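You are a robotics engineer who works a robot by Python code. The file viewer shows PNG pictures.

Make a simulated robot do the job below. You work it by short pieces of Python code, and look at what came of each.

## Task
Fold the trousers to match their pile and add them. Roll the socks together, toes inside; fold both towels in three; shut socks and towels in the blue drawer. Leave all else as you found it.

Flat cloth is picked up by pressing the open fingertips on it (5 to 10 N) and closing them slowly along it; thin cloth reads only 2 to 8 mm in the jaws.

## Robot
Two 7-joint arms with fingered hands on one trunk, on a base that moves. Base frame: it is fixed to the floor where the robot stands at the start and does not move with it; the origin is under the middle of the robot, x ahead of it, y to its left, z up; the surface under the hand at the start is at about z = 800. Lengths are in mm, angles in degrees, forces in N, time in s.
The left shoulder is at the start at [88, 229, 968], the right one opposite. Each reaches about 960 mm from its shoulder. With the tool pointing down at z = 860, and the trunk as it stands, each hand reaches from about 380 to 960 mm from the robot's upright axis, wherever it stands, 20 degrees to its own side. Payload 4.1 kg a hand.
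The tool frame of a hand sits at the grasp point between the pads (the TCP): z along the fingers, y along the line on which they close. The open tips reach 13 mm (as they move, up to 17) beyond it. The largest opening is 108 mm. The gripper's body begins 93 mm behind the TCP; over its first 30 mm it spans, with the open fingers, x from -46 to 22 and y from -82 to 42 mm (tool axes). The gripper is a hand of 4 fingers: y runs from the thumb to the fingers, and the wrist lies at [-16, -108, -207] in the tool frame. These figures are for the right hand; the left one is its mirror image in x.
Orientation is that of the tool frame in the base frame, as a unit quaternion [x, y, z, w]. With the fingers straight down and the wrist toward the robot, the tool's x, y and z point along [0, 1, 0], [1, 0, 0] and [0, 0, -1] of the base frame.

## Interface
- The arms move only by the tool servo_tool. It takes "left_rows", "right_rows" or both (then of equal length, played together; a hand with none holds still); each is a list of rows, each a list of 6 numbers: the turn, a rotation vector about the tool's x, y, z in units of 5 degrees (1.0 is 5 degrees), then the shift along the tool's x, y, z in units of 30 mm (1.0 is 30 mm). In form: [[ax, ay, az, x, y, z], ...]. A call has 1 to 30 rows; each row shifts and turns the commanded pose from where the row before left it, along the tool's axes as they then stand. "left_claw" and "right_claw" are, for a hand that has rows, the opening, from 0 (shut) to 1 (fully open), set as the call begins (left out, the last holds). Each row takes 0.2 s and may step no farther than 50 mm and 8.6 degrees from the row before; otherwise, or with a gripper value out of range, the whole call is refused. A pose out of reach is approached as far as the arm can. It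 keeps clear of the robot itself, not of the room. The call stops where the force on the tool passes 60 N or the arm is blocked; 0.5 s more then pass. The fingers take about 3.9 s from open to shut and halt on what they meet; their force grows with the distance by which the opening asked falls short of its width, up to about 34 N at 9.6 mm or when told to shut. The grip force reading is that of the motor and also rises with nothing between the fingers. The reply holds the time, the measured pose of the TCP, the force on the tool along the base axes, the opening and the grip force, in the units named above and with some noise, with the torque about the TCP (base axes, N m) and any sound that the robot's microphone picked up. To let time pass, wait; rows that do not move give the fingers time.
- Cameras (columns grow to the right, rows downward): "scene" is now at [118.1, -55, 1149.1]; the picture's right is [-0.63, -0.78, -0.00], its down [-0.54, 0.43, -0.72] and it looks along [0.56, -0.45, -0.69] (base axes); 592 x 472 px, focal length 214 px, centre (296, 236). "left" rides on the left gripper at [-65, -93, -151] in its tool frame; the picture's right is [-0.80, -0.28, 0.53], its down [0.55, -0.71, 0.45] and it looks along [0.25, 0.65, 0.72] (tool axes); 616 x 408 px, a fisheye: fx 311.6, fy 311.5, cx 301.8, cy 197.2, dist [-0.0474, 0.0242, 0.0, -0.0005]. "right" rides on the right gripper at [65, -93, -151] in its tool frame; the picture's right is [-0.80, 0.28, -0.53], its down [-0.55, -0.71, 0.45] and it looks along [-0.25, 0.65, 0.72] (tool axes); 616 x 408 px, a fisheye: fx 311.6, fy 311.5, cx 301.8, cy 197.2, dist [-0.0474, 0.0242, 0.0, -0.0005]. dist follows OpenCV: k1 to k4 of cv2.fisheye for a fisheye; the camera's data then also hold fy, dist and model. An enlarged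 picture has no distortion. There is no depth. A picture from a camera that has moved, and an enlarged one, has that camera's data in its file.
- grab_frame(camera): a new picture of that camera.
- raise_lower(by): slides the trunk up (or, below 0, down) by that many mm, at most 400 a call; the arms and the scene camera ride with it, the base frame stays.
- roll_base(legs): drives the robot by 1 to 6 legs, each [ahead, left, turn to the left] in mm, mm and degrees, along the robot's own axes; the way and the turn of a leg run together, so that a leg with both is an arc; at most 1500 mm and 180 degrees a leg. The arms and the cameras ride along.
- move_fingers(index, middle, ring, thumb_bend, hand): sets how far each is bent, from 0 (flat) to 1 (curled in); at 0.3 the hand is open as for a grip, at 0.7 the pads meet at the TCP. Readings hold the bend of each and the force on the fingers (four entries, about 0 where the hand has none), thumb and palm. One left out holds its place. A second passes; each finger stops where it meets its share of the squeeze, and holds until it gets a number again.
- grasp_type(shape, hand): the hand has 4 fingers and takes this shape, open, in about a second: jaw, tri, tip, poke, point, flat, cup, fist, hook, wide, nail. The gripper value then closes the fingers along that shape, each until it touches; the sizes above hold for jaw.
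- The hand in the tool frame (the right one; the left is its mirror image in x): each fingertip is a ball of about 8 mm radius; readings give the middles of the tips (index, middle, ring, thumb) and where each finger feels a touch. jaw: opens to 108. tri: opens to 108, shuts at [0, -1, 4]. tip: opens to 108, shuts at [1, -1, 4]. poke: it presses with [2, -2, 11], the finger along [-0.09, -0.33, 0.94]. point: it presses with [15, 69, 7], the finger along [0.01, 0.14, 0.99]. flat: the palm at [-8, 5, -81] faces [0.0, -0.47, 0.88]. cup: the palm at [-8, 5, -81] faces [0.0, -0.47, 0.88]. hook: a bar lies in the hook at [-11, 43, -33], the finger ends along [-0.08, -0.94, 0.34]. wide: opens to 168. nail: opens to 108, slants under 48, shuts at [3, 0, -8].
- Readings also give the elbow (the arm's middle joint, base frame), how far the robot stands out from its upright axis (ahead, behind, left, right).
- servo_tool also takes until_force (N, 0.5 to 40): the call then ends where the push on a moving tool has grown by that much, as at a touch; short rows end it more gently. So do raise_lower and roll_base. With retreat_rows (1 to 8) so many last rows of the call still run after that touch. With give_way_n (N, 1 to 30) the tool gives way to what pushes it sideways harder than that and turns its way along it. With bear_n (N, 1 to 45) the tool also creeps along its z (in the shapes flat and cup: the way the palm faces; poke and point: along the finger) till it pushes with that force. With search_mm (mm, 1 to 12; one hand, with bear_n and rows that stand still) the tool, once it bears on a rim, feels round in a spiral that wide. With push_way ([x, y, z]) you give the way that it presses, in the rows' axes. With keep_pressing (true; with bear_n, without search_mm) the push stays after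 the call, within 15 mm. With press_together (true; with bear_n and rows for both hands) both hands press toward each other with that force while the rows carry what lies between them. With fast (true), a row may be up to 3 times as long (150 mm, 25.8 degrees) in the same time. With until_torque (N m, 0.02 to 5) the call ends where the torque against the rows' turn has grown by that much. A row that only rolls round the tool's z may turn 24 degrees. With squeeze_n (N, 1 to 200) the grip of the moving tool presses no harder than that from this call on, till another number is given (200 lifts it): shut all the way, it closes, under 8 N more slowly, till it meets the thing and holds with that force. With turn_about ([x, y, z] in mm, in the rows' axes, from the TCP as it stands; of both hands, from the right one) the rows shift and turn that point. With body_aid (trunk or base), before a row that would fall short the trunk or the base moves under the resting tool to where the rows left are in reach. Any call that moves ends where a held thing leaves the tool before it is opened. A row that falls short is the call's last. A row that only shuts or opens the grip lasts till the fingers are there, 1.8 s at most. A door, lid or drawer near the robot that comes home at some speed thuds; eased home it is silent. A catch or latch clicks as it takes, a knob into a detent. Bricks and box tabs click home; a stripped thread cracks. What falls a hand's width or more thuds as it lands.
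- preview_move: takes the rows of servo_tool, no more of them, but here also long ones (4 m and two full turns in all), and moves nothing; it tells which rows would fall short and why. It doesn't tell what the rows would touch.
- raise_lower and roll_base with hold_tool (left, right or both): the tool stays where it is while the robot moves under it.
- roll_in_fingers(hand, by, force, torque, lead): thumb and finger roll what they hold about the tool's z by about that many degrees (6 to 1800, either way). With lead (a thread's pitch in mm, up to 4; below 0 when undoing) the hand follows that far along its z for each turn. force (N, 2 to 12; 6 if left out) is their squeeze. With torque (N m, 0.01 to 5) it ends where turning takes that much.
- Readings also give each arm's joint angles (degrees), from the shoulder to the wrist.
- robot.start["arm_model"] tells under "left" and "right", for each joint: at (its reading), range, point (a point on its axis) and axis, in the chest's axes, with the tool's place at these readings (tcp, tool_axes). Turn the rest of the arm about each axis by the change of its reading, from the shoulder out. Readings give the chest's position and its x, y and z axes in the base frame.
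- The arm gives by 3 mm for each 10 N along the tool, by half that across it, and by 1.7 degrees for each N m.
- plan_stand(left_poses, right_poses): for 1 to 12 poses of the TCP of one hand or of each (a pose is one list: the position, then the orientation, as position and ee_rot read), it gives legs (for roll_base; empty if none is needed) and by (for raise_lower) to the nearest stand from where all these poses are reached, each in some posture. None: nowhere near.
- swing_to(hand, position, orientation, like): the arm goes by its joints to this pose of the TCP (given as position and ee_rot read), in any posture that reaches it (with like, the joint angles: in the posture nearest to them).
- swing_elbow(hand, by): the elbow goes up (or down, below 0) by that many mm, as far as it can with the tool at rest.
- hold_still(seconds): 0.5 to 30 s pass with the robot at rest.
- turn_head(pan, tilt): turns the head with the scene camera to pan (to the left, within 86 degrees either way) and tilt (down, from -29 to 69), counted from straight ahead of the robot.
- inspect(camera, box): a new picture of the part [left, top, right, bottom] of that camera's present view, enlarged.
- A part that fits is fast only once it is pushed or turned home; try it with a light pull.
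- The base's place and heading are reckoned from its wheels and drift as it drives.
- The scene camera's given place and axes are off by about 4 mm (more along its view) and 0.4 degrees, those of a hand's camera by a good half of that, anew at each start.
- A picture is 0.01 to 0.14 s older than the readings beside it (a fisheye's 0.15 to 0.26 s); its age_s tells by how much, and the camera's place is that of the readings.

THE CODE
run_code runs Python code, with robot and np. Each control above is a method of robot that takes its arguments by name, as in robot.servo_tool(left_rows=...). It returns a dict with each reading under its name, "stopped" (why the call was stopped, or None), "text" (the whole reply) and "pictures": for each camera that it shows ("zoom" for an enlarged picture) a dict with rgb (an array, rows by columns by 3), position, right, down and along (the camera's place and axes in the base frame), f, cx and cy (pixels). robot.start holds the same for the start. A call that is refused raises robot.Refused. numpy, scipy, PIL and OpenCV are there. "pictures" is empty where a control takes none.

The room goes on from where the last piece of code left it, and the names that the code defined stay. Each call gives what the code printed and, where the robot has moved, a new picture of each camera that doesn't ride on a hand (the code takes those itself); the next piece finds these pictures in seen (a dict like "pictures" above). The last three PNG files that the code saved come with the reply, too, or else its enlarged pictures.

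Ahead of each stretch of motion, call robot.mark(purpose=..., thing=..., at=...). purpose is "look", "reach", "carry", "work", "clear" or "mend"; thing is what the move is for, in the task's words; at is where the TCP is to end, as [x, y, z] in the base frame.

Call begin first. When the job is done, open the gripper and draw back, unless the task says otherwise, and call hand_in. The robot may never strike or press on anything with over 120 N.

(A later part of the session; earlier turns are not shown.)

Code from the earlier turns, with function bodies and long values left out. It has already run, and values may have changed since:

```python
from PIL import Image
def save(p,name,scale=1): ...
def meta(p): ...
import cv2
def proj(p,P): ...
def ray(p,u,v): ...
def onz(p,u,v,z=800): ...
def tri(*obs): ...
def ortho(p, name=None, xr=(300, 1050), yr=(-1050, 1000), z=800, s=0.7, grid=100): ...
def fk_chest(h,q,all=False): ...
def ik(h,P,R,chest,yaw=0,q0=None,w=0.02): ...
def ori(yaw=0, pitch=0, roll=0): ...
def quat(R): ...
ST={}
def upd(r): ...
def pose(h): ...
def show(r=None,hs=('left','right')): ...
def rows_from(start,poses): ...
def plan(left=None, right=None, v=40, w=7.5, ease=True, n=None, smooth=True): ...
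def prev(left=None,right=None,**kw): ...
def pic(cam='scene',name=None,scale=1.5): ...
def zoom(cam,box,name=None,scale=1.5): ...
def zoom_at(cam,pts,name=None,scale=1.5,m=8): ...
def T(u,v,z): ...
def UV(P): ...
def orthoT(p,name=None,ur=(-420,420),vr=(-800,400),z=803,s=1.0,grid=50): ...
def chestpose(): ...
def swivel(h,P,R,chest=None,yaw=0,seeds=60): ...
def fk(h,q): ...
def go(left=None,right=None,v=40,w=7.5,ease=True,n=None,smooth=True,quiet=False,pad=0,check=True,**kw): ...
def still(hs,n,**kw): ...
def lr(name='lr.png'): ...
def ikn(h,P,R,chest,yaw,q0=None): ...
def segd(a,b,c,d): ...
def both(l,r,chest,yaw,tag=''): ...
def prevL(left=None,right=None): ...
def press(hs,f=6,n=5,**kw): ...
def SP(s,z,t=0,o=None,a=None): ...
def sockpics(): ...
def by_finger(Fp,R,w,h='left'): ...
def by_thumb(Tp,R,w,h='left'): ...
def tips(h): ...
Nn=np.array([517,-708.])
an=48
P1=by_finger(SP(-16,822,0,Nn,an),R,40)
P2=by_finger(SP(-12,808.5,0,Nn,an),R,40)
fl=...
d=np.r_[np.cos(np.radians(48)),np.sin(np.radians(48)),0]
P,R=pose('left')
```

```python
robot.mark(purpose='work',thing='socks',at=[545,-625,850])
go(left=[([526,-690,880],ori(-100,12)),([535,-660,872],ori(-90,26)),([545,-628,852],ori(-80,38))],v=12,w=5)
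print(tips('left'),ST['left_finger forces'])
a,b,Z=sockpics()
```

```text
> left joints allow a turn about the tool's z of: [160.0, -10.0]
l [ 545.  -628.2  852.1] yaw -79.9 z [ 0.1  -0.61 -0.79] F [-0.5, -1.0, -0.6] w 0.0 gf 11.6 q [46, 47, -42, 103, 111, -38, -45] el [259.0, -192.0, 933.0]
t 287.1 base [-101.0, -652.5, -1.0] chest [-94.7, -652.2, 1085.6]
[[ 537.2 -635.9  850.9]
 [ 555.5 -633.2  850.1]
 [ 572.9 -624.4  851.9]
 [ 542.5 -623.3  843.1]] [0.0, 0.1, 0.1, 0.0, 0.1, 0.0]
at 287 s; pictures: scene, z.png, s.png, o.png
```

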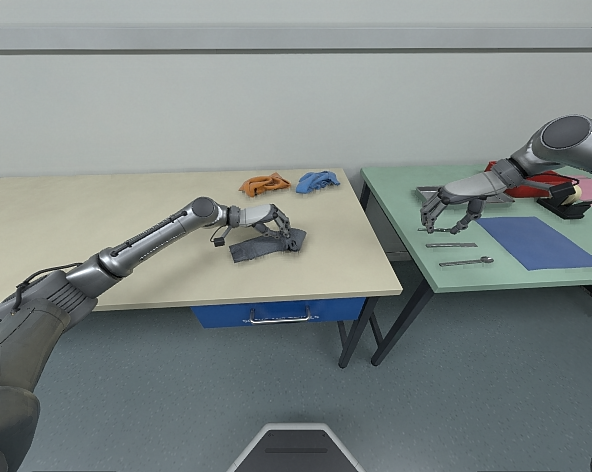

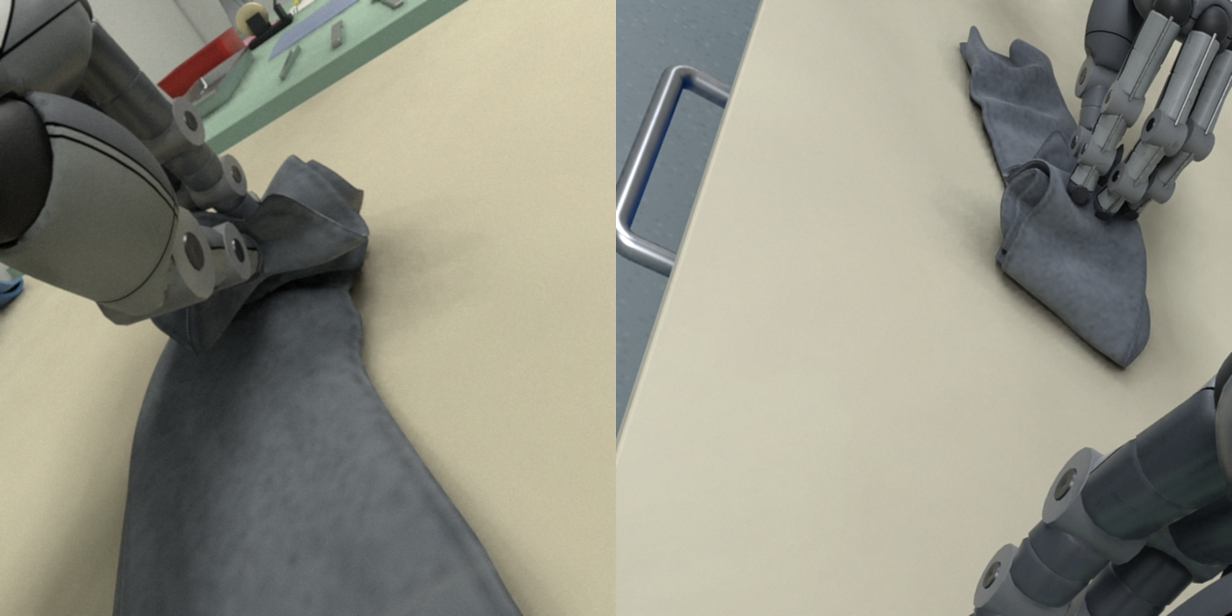

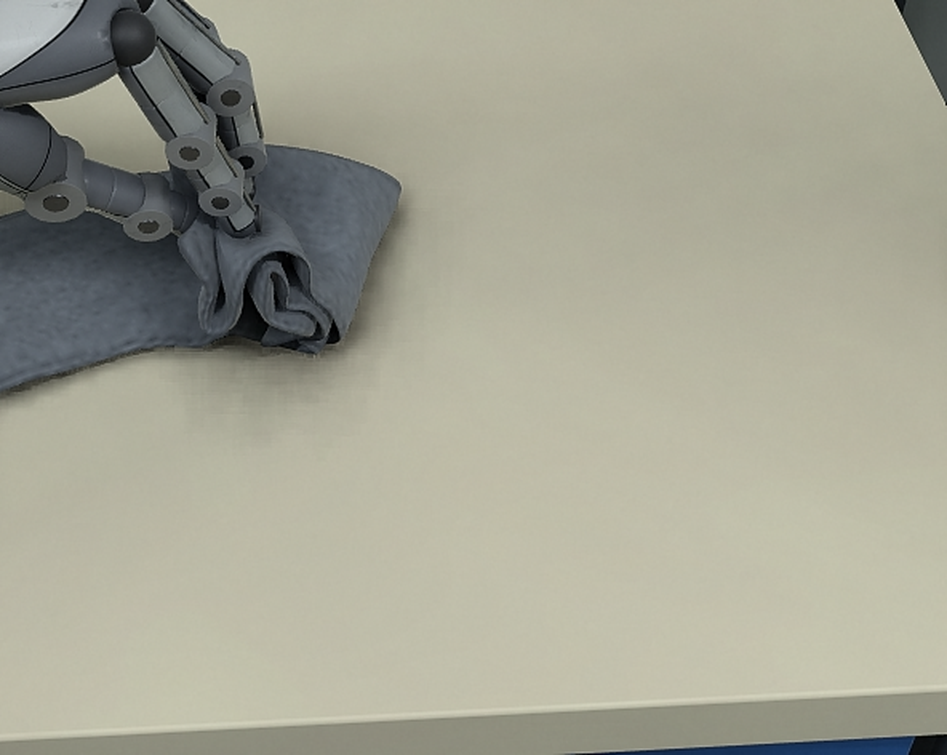

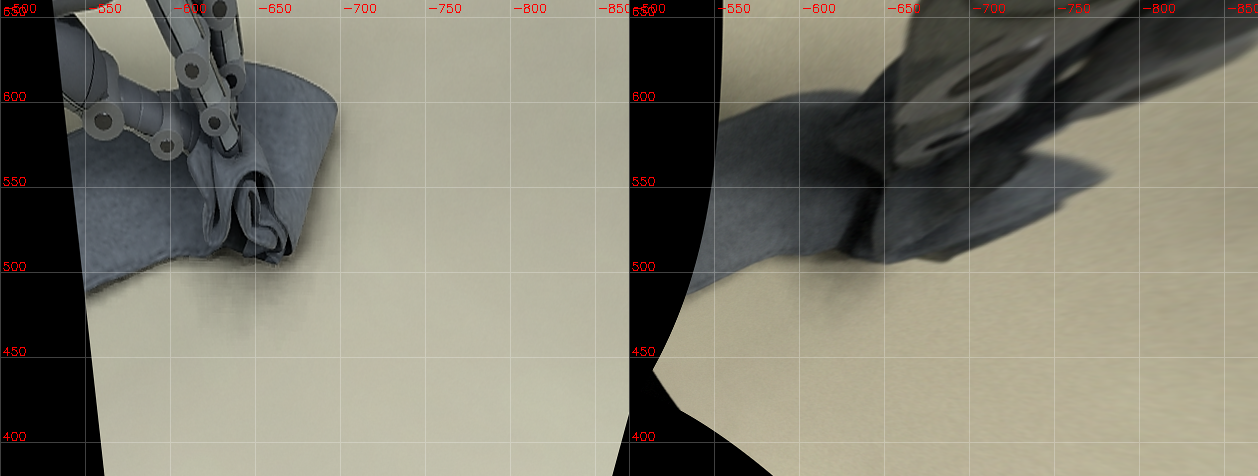

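```python
robot.mark(purpose='work',thing='socks',at=[553,-598,832])
go(left=[([551,-606,843],ori(-75,40)),([553,-598,832],ori(-73,41))],v=10,w=5)
Z0=zoom('scene',[260,215,370,295],'s0.png',1.6)
robot.mark(purpose='clear',thing='socks',at=[556,-625,875])
P,R=pose('left')
go(left=[(P+[0,2,6],R)],n=3,ease=False,left_claw=.25,quiet=True)
go(left=[(P+[0,0,28],ori(-75,30)),([556,-630,878],ori(-85,0))],v=14,w=7,left_claw=.5)
print(tips('left'),ST['left_finger forces'])
a,b,Z=sockpics()
```

```text
> left joints allow a turn about the tool's z of: [160.0, -10.0]
l [ 552.8 -598.1  831.8] yaw -73.0 z [ 0.19 -0.63 -0.75] F [-1.8, -1.4, 0.2] w 0.0 gf 12.4 q [41, 49, -41, 104, 110, -31, -46] el [231.9, -171.0, 920.0]
t 288.8 base [-101.0, -652.5, -1.0] chest [-94.9, -652.0, 1085.3]
  > left joints allow a turn about the tool's z of: [150.0, -180.0]
l [ 555.1 -629.9  877.2] yaw -85.0 z [ 0.   -0.01 -1.  ] F [-0.5, 0.1, -0.4] w 50.8 gf 0.1 q [74, 45, -62, 98, 97, -61, -21] el [340.0, -252.0, 1067.0]
t 292.6 base [-101.0, -652.5, -1.0] chest [-94.4, -652.5, 1085.9]
[[ 549.8 -664.4  873. ]
 [ 567.  -662.7  873.4]
 [ 585.9 -661.6  877.8]
 [ 555.2 -595.4  873.9]] [0.1, 0.0, 0.0, 0.0, 0.0, 0.0]
at 293 s; pictures: scene, z.png, s.png, o.png
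```

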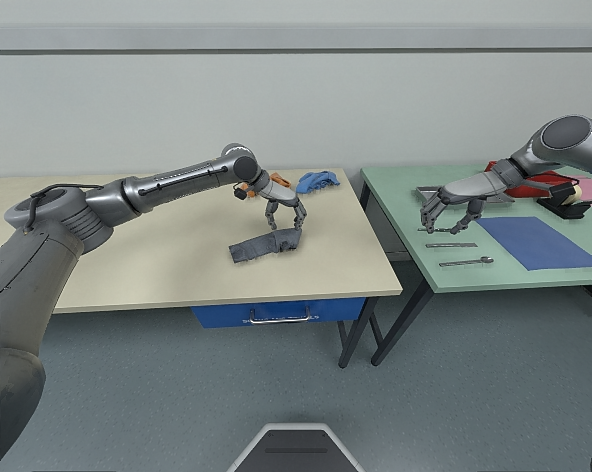

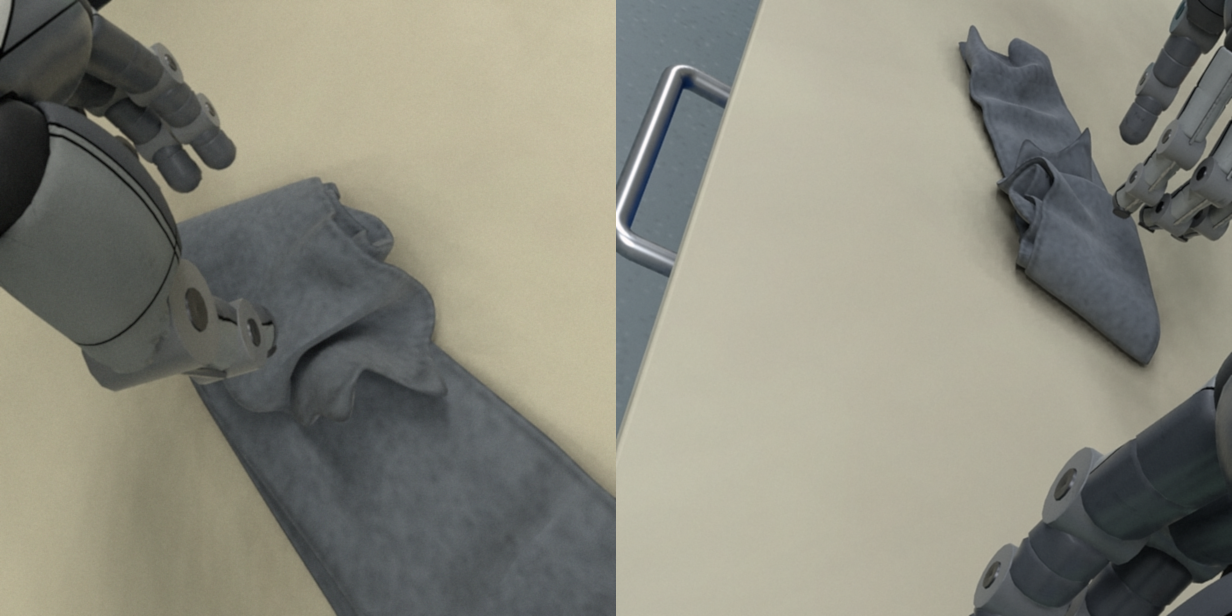

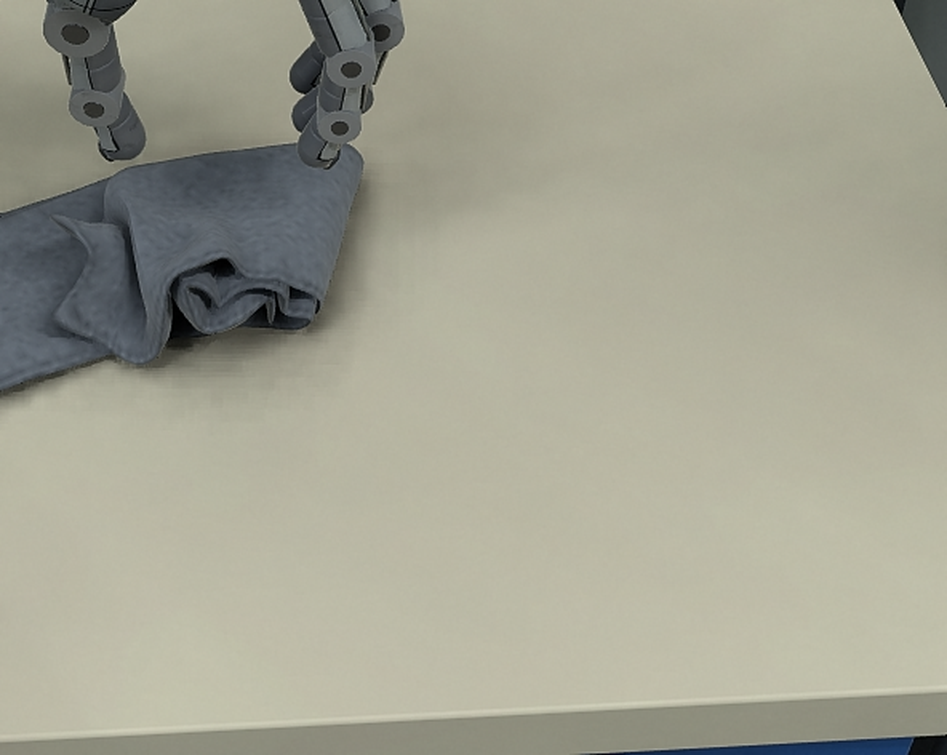

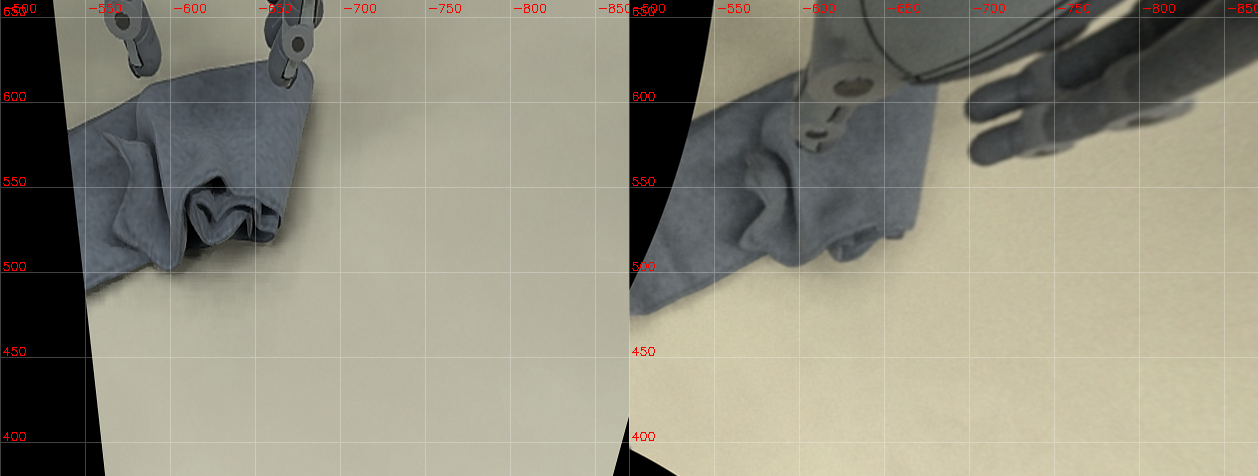

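```python
R=ori(-82,-3)
Pg=np.array([552,-610,827.])
robot.mark(purpose='reach',thing='socks',at=Pg.tolist())
go(left=[(Pg+[0,-1,22],R),(Pg,R)],v=12,left_claw=.34)
print(tips('left'))
Z0=zoom('scene',[250,210,330,270],'s0.png',1.4)
still(['left'],7,left_claw=0,squeeze_n=12)
a,b,Z=sockpics()
Image.fromarray(np.hstack([cv2.resize(Z0['rgb'],(790,592)),cv2.resize(zoom('scene',[250,210,330,270])['rgb'],(790,592))])).save('s.png')
```

```text
> left joints allow a turn about the tool's z of: [150.0, -210.0]
l [ 552.2 -610.6  828. ] yaw -82.1 z [-0.01  0.05 -1.  ] F [-0.7, -2.1, -1.0] w 36.8 gf 0.1 q [71, 45, -65, 99, 92, -59, -18] el [334.0, -244.0, 1047.0]
t 294.5 base [-101.0, -652.5, -1.0] chest [-94.5, -652.5, 1085.9]
[[ 546.8 -637.5  823.2]
 [ 565.8 -634.1  823. ]
 [ 584.3 -633.7  826.7]
 [ 550.  -584.8  826.8]]
  > left joints allow a turn about the tool's z of: [150.0, -210.0]
l [ 552.1 -610.5  827.6] yaw -82.1 z [-0.01  0.05 -1.  ] F [-0.8, -2.6, -0.8] w 0.0 gf 11.4 q [71, 45, -65, 99, 92, -59, -18] el [334.0, -244.0, 1047.0]
t 298.5 base [-101.0, -652.5, -1.0] chest [-94.5, -652.5, 1085.9]
    left finger forces [0.0, 0.0, 0.0, 0.1, 0.1, 0.1] tips [[-9.3, 1.3, 4.1], [10.2, 4.1, 5.8], [27.4, 0.0, -0.1], [0.2, -13.4, 4.4]]
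at 299 s; pictures: scene, z.png, o.png, s.png
```

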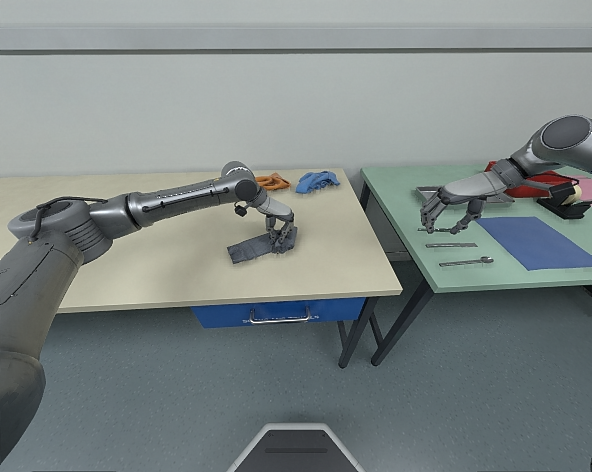

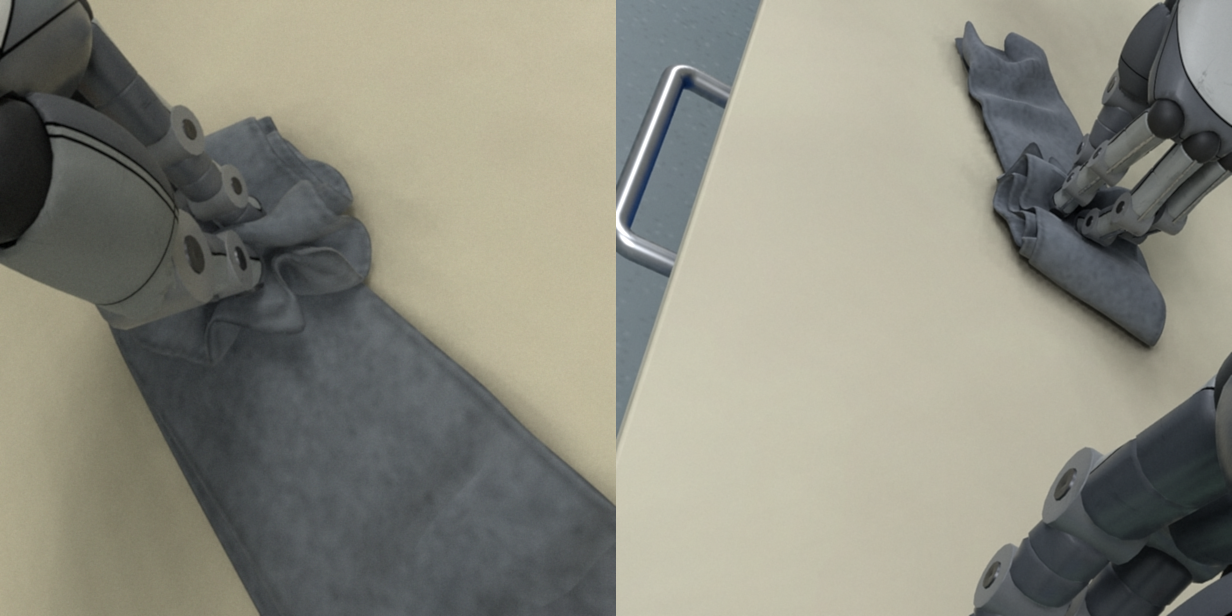

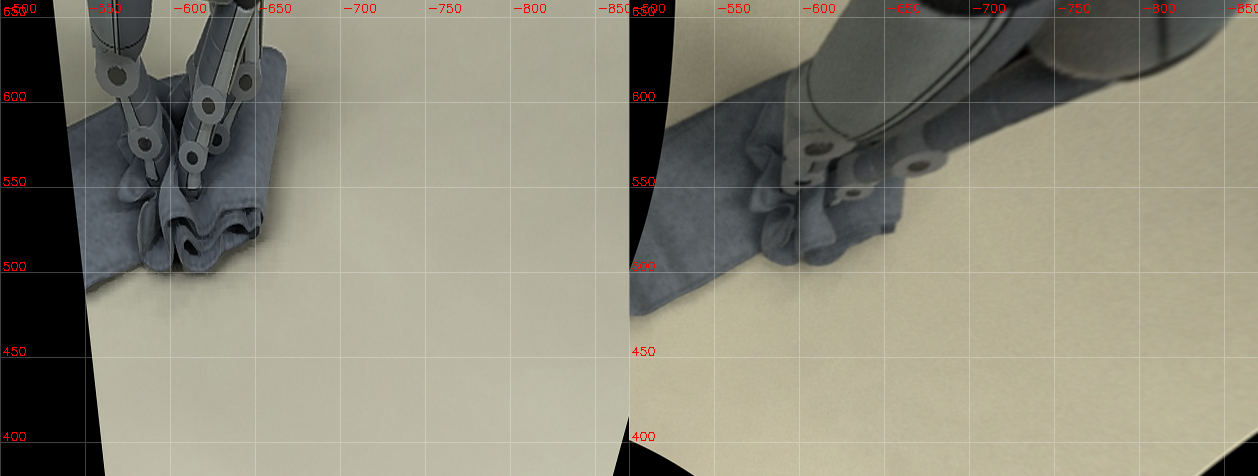

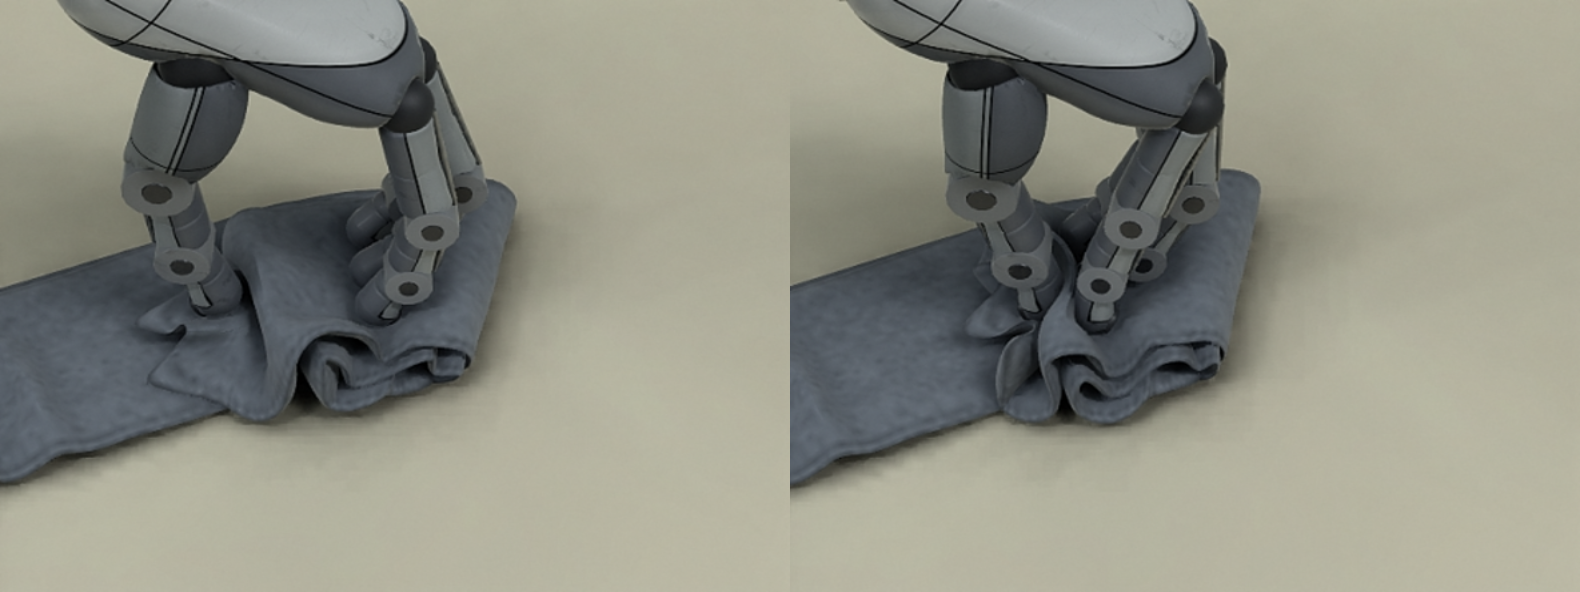

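```python
robot.mark(purpose='work',thing='socks',at=[556,-640,872])
go(left=[([553,-618,850],ori(-80,8)),([556,-642,872],ori(-78,30))],v=12,w=6)
a,b,Z=sockpics()
zoom('scene',[255,200,335,260],'s.png',1.6);
```

```text
> left joints allow a turn about the tool's z of: [160.0, -10.0]
l [ 556.4 -641.4  871.7] yaw -77.9 z [ 0.1  -0.49 -0.87] F [-0.7, -0.8, -1.5] w 0.0 gf 12.2 q [56, 49, -50, 104, 101, -37, -29] el [288.0, -198.0, 980.9]
t 300.6 base [-101.0, -652.5, -1.0] chest [-94.6, -652.3, 1085.4]
at 301 s; pictures: scene, z.png, o.png, s.png
```

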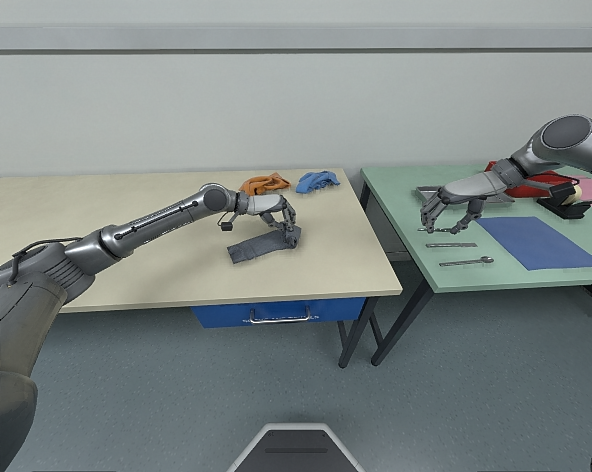

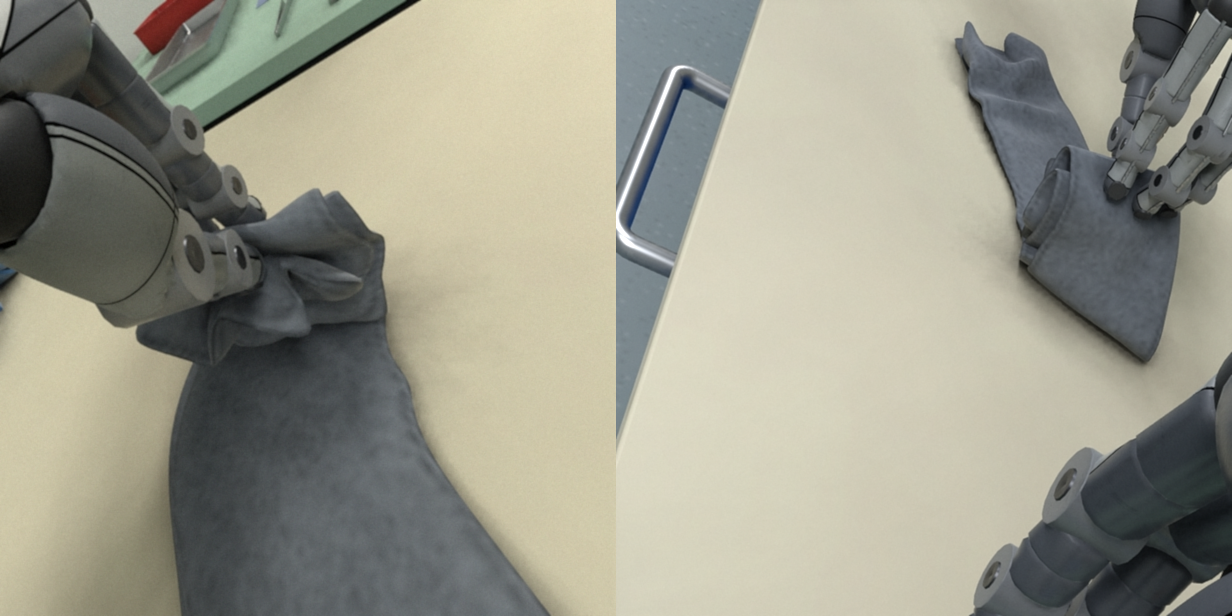

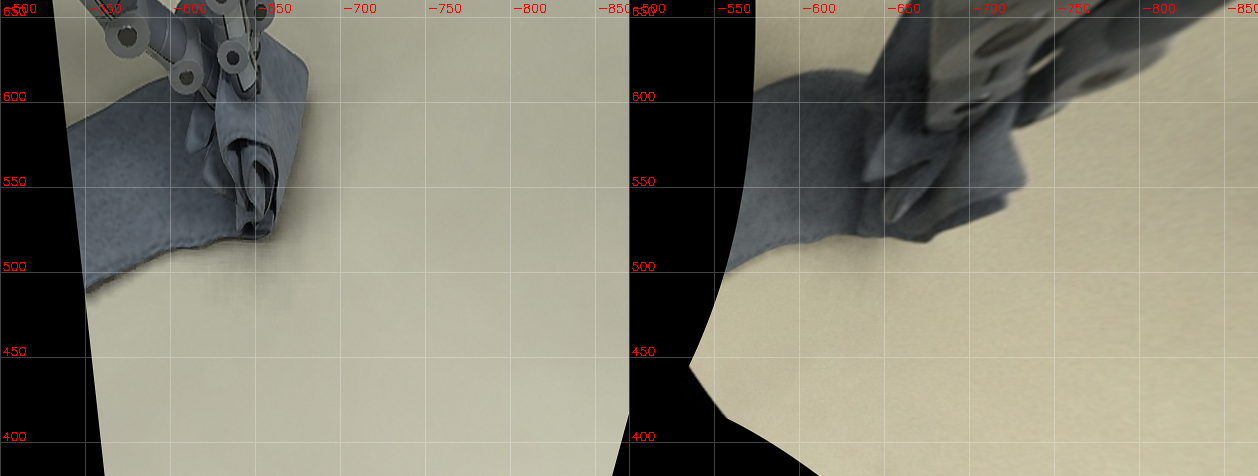

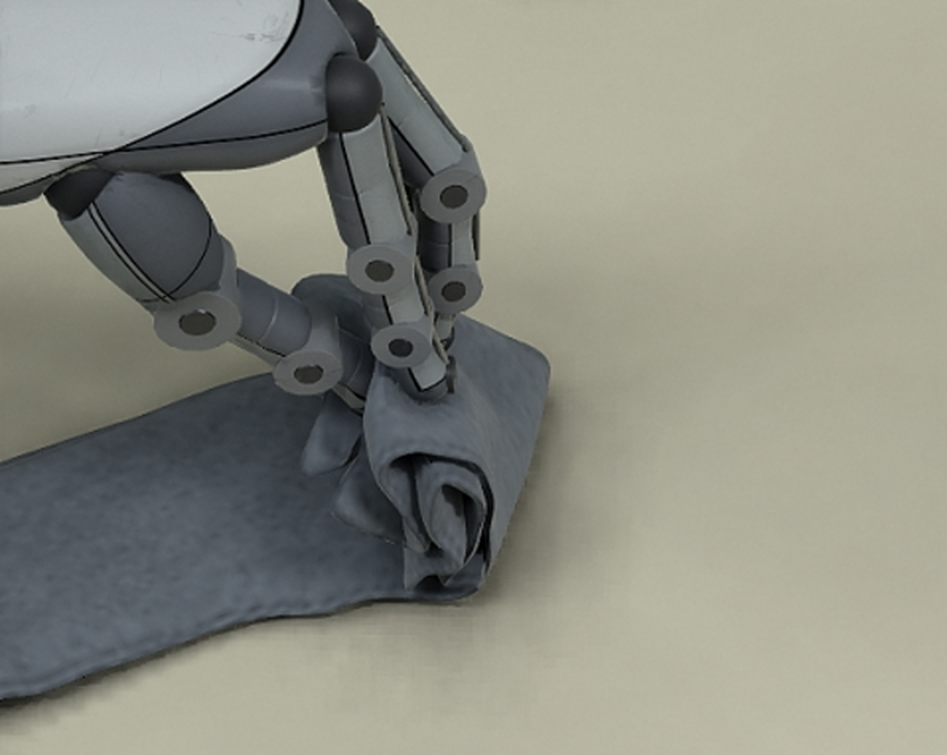

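```python
robot.mark(purpose='work',thing='socks',at=[555,-606,829])
R=ori(-74,42)
go(left=[([557,-638,848],ori(-76,40)),([557,-628,834],R),([553,-606,829],R)],v=9,w=5)
Z0=zoom('scene',[250,210,330,270])
P,R=pose('left')
robot.mark(purpose='clear',thing='socks',at=[560,-635,872])
go(left=[(P+6*R[:,1],R)],n=3,ease=False,left_claw=.14,quiet=True)
go(left=[(P+8*R[:,1]-22*R[:,2],R),([556,-612,872],ori(-80,20)),([560,-638,872],ori(-85,-10))],v=14,w=7,left_claw=.3)
a,b,Z=sockpics()
Image.fromarray(np.hstack([cv2.resize(Z0['rgb'],(790,592)),cv2.resize(zoom('scene',[250,210,330,270])['rgb'],(790,592))])).save('s.png')
```

```text
> left joints allow a turn about the tool's z of: [160.0, -10.0]
l [ 552.7 -606.3  829.2] yaw -74.3 z [ 0.18 -0.64 -0.75] F [-0.5, -1.8, -0.1] w 0.0 gf 11.6 q [41, 47, -40, 103, 111, -33, -48] el [234.0, -180.0, 911.0]
t 303.0 base [-101.0, -652.6, -1.0] chest [-95.0, -652.2, 1085.3]
  > left joints allow a turn about the tool's z of: [80.0, -210.0]
l [ 560.1 -638.4  872.1] yaw -84.9 z [-0.01  0.17 -0.99] F [-2.2, -0.2, -2.4] w 31.2 gf 0.1 q [79, 40, -66, 94, 95, -67, -17] el [357.0, -289.0, 1084.0]
t 306.8 base [-101.0, -652.5, -1.0] chest [-94.3, -652.9, 1084.6]
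at 307 s; pictures: scene, z.png, o.png, s.png
```

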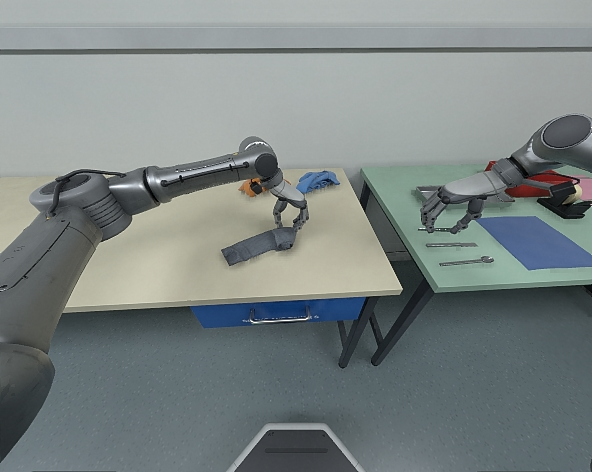

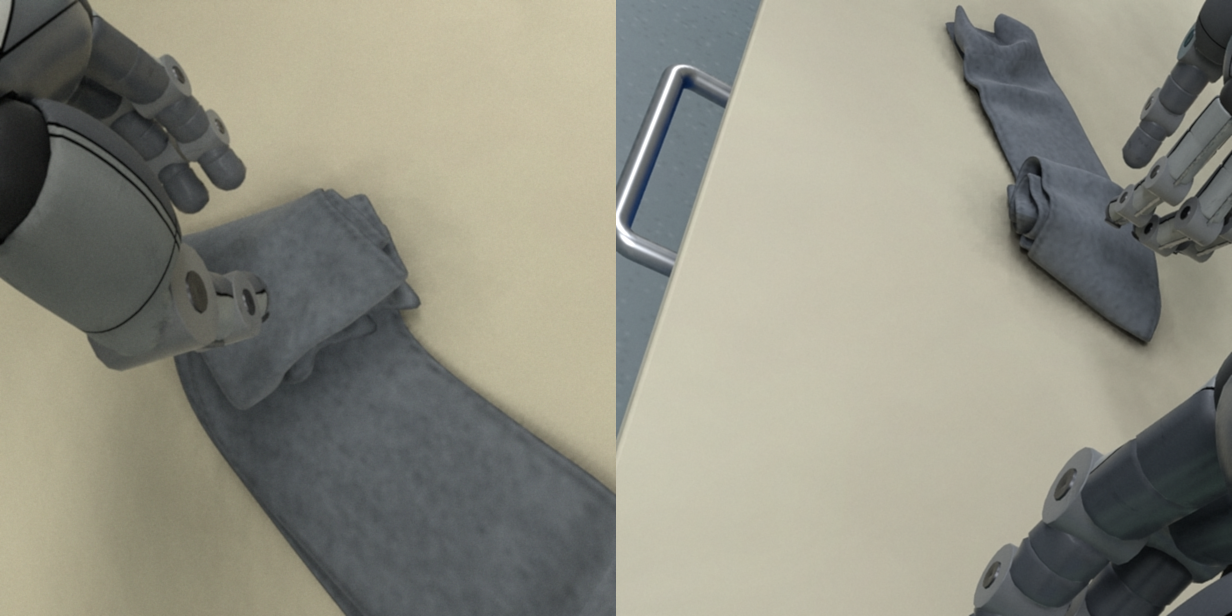

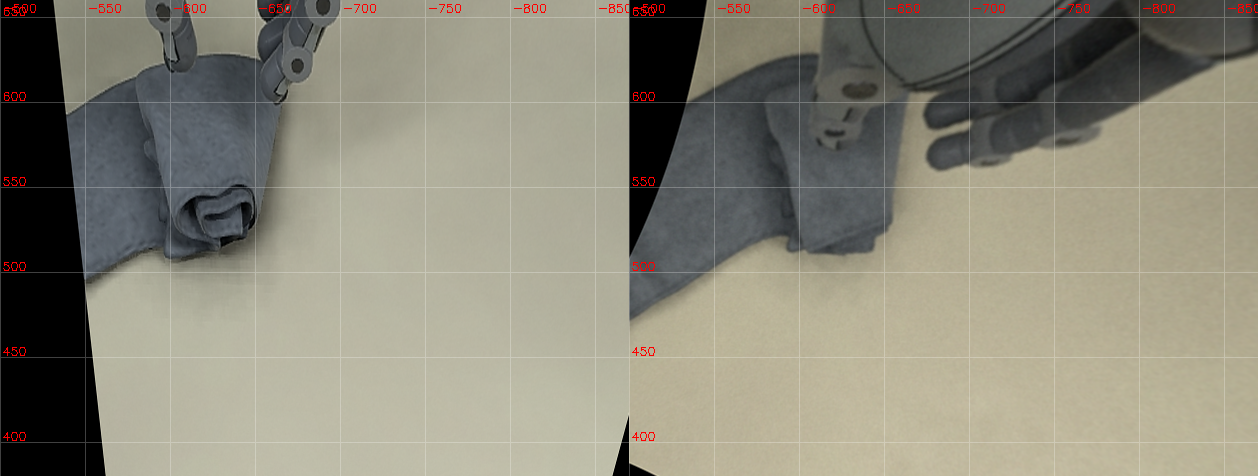

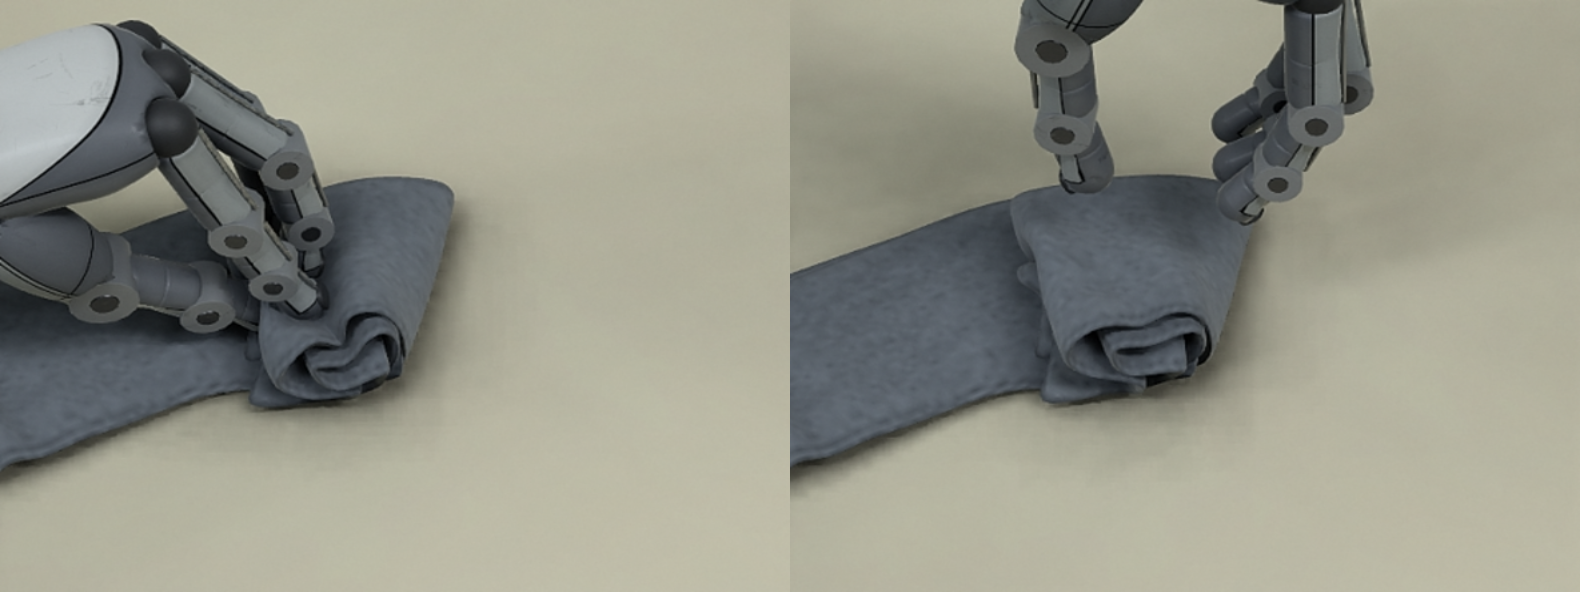

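```python
Z=zoom('scene',[205,205,320,285],'s.png',1.8)
ortho(Z,'o.png',xr=(420,680),yr=(-720,-400),z=805,s=3,grid=25);
a=pic('left','l.png',1.8)
```

```text
at 307 s; pictures: s.png, o.png, l.png
```

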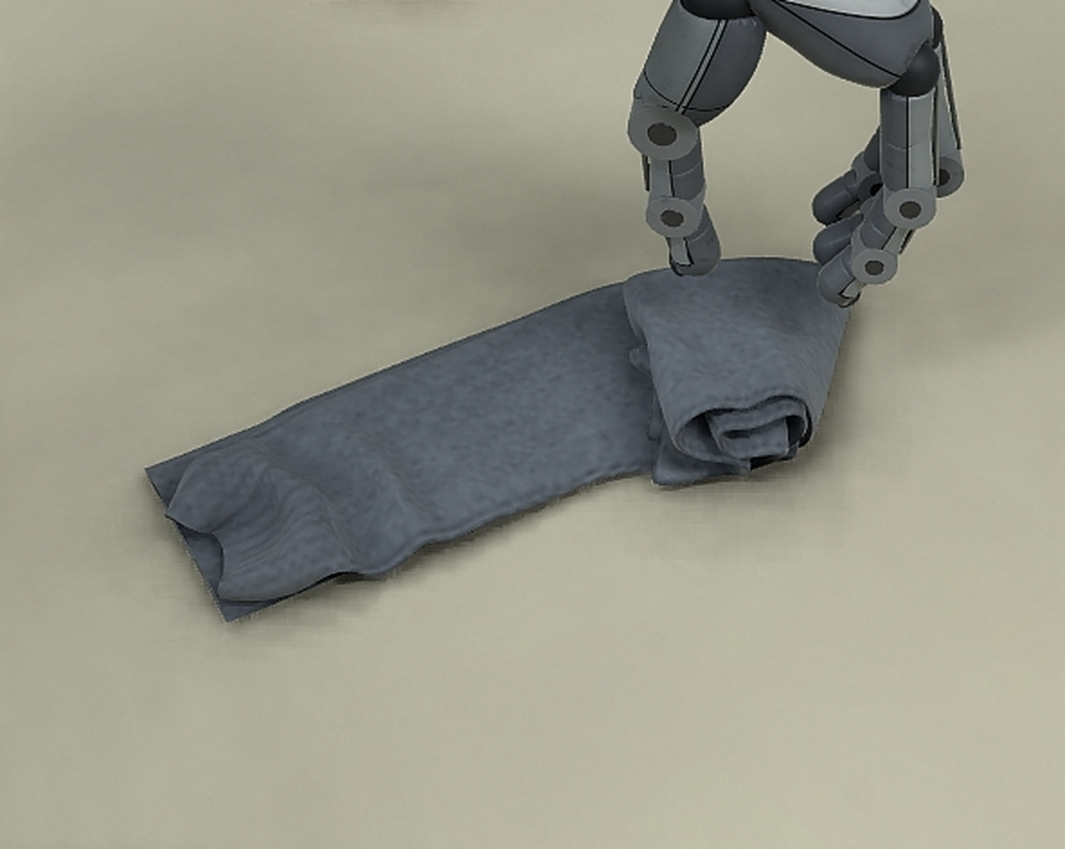

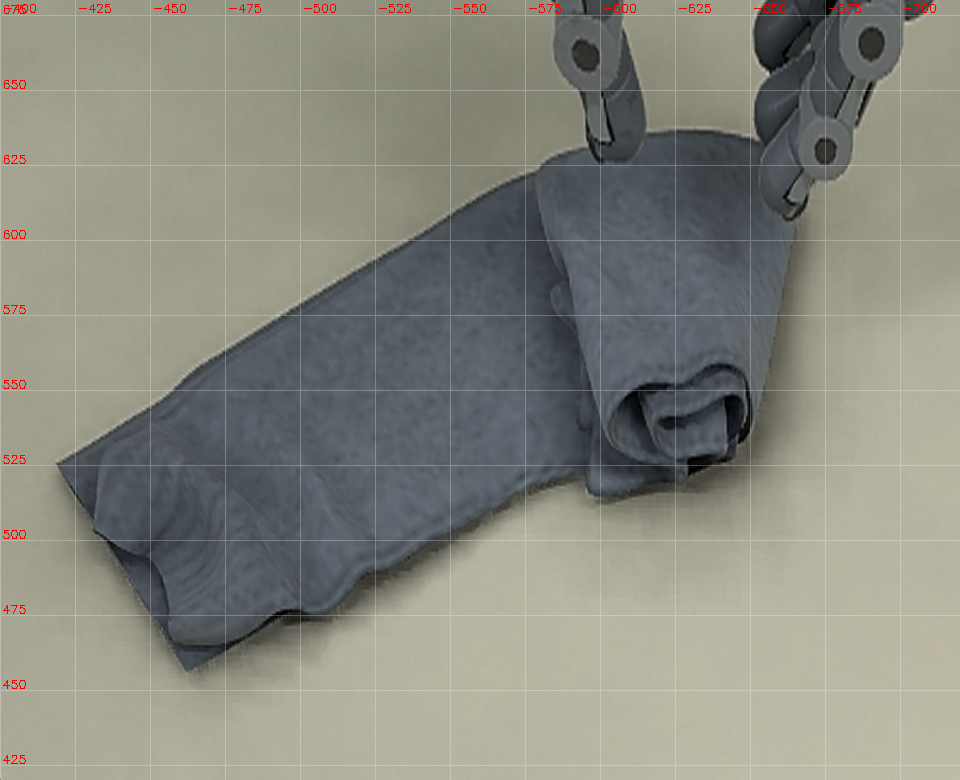

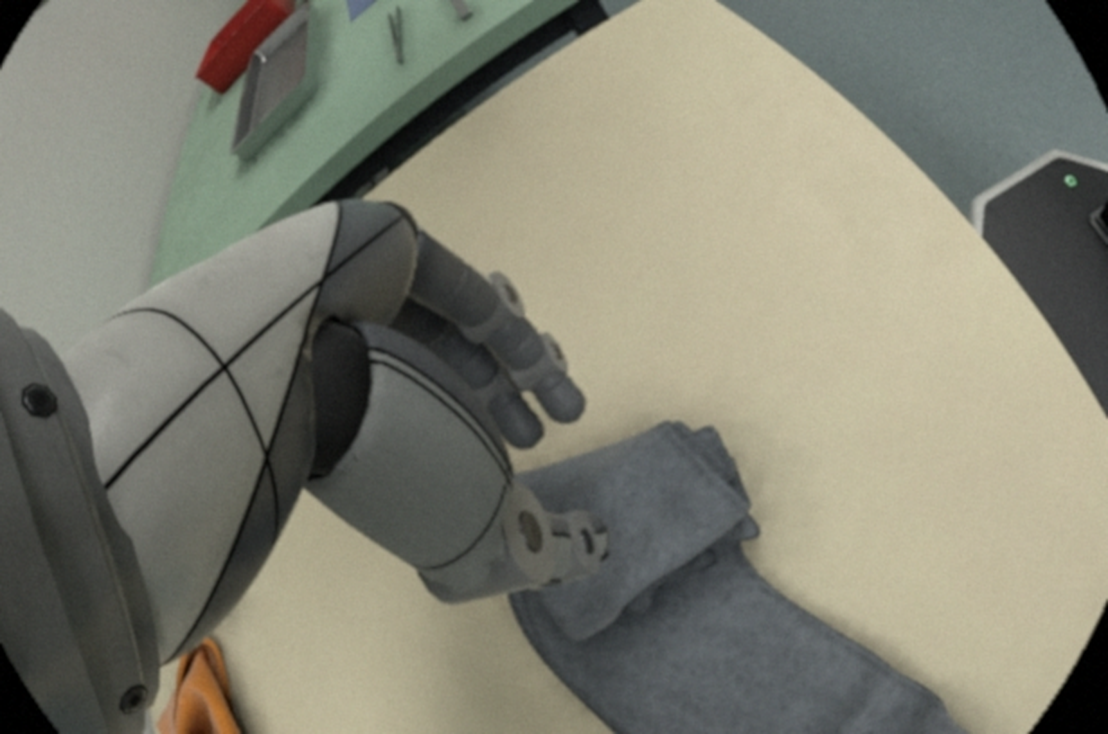

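```python
Nn=np.array([567,-658.]); an=82
R=ori(an-180,-36)
P1=by_finger(SP(-19,830,0,Nn,an),R,44); P2=by_finger(SP(-12,808.7,0,Nn,an),R,44)
d=np.r_[np.cos(np.radians(an)),np.sin(np.radians(an)),0]
print(P1,P2)
robot.mark(purpose='reach',thing='socks',at=(P2+9*d+[0,0,-11]).tolist())
go(left=[(P1,R),(P2,R)],v=14,left_claw=.41)
print(tips('left'))
Z0=zoom('scene',[250,210,330,270])
go(left=[(P2+9*d+[0,0,-11.5],R)],n=6,ease=False,pad=3,left_claw=0,squeeze_n=12)
print(tips('left'))
a,b,Z=sockpics()
Image.fromarray(np.hstack([cv2.resize(Z0['rgb'],(790,592)),cv2.resize(zoom('scene',[250,210,330,270])['rgb'],(790,592))])).save('s.png')
```

```text
[ 560.53071783 -653.73425872  851.16351817] [ 561.50492954 -646.80238224  829.86351817]
  > left joints allow a turn about the tool's z of: [50.0, -170.0]
l [ 561.5 -647.   830.3] yaw -97.8 z [ 0.08  0.58 -0.81] F [-0.1, -0.8, -1.2] w 42.2 gf 0.1 q [87, 26, -79, 81, 91, -83, -25] el [380.0, -396.0, 1100.0]
t 308.8 base [-101.0, -652.5, -1.0] chest [-94.2, -653.3, 1086.0]
[[ 549.7 -667.1  808.2]
 [ 567.4 -669.5  809.6]
 [ 586.2 -674.7  812. ]
 [ 568.1 -620.7  846.3]]
  > left joints allow a turn about the tool's z of: [50.0, -180.0]
l [ 563.2 -637.7  818.7] yaw -98.2 z [ 0.08  0.58 -0.81] F [-0.2, -1.4, 0.3] w 0.0 gf 12.2 q [86, 26, -79, 82, 90, -82, -26] el [379.0, -389.0, 1093.0]
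t 311.1 base [-101.0, -652.5, -1.0] chest [-94.5, -653.3, 1086.0]
[[ 554.5 -635.4  814.1]
 [ 573.  -641.1  812.7]
 [ 591.1 -642.4  818.4]
 [ 565.4 -621.8  824.4]]
at 311 s; pictures: scene, z.png, o.png, s.png
```

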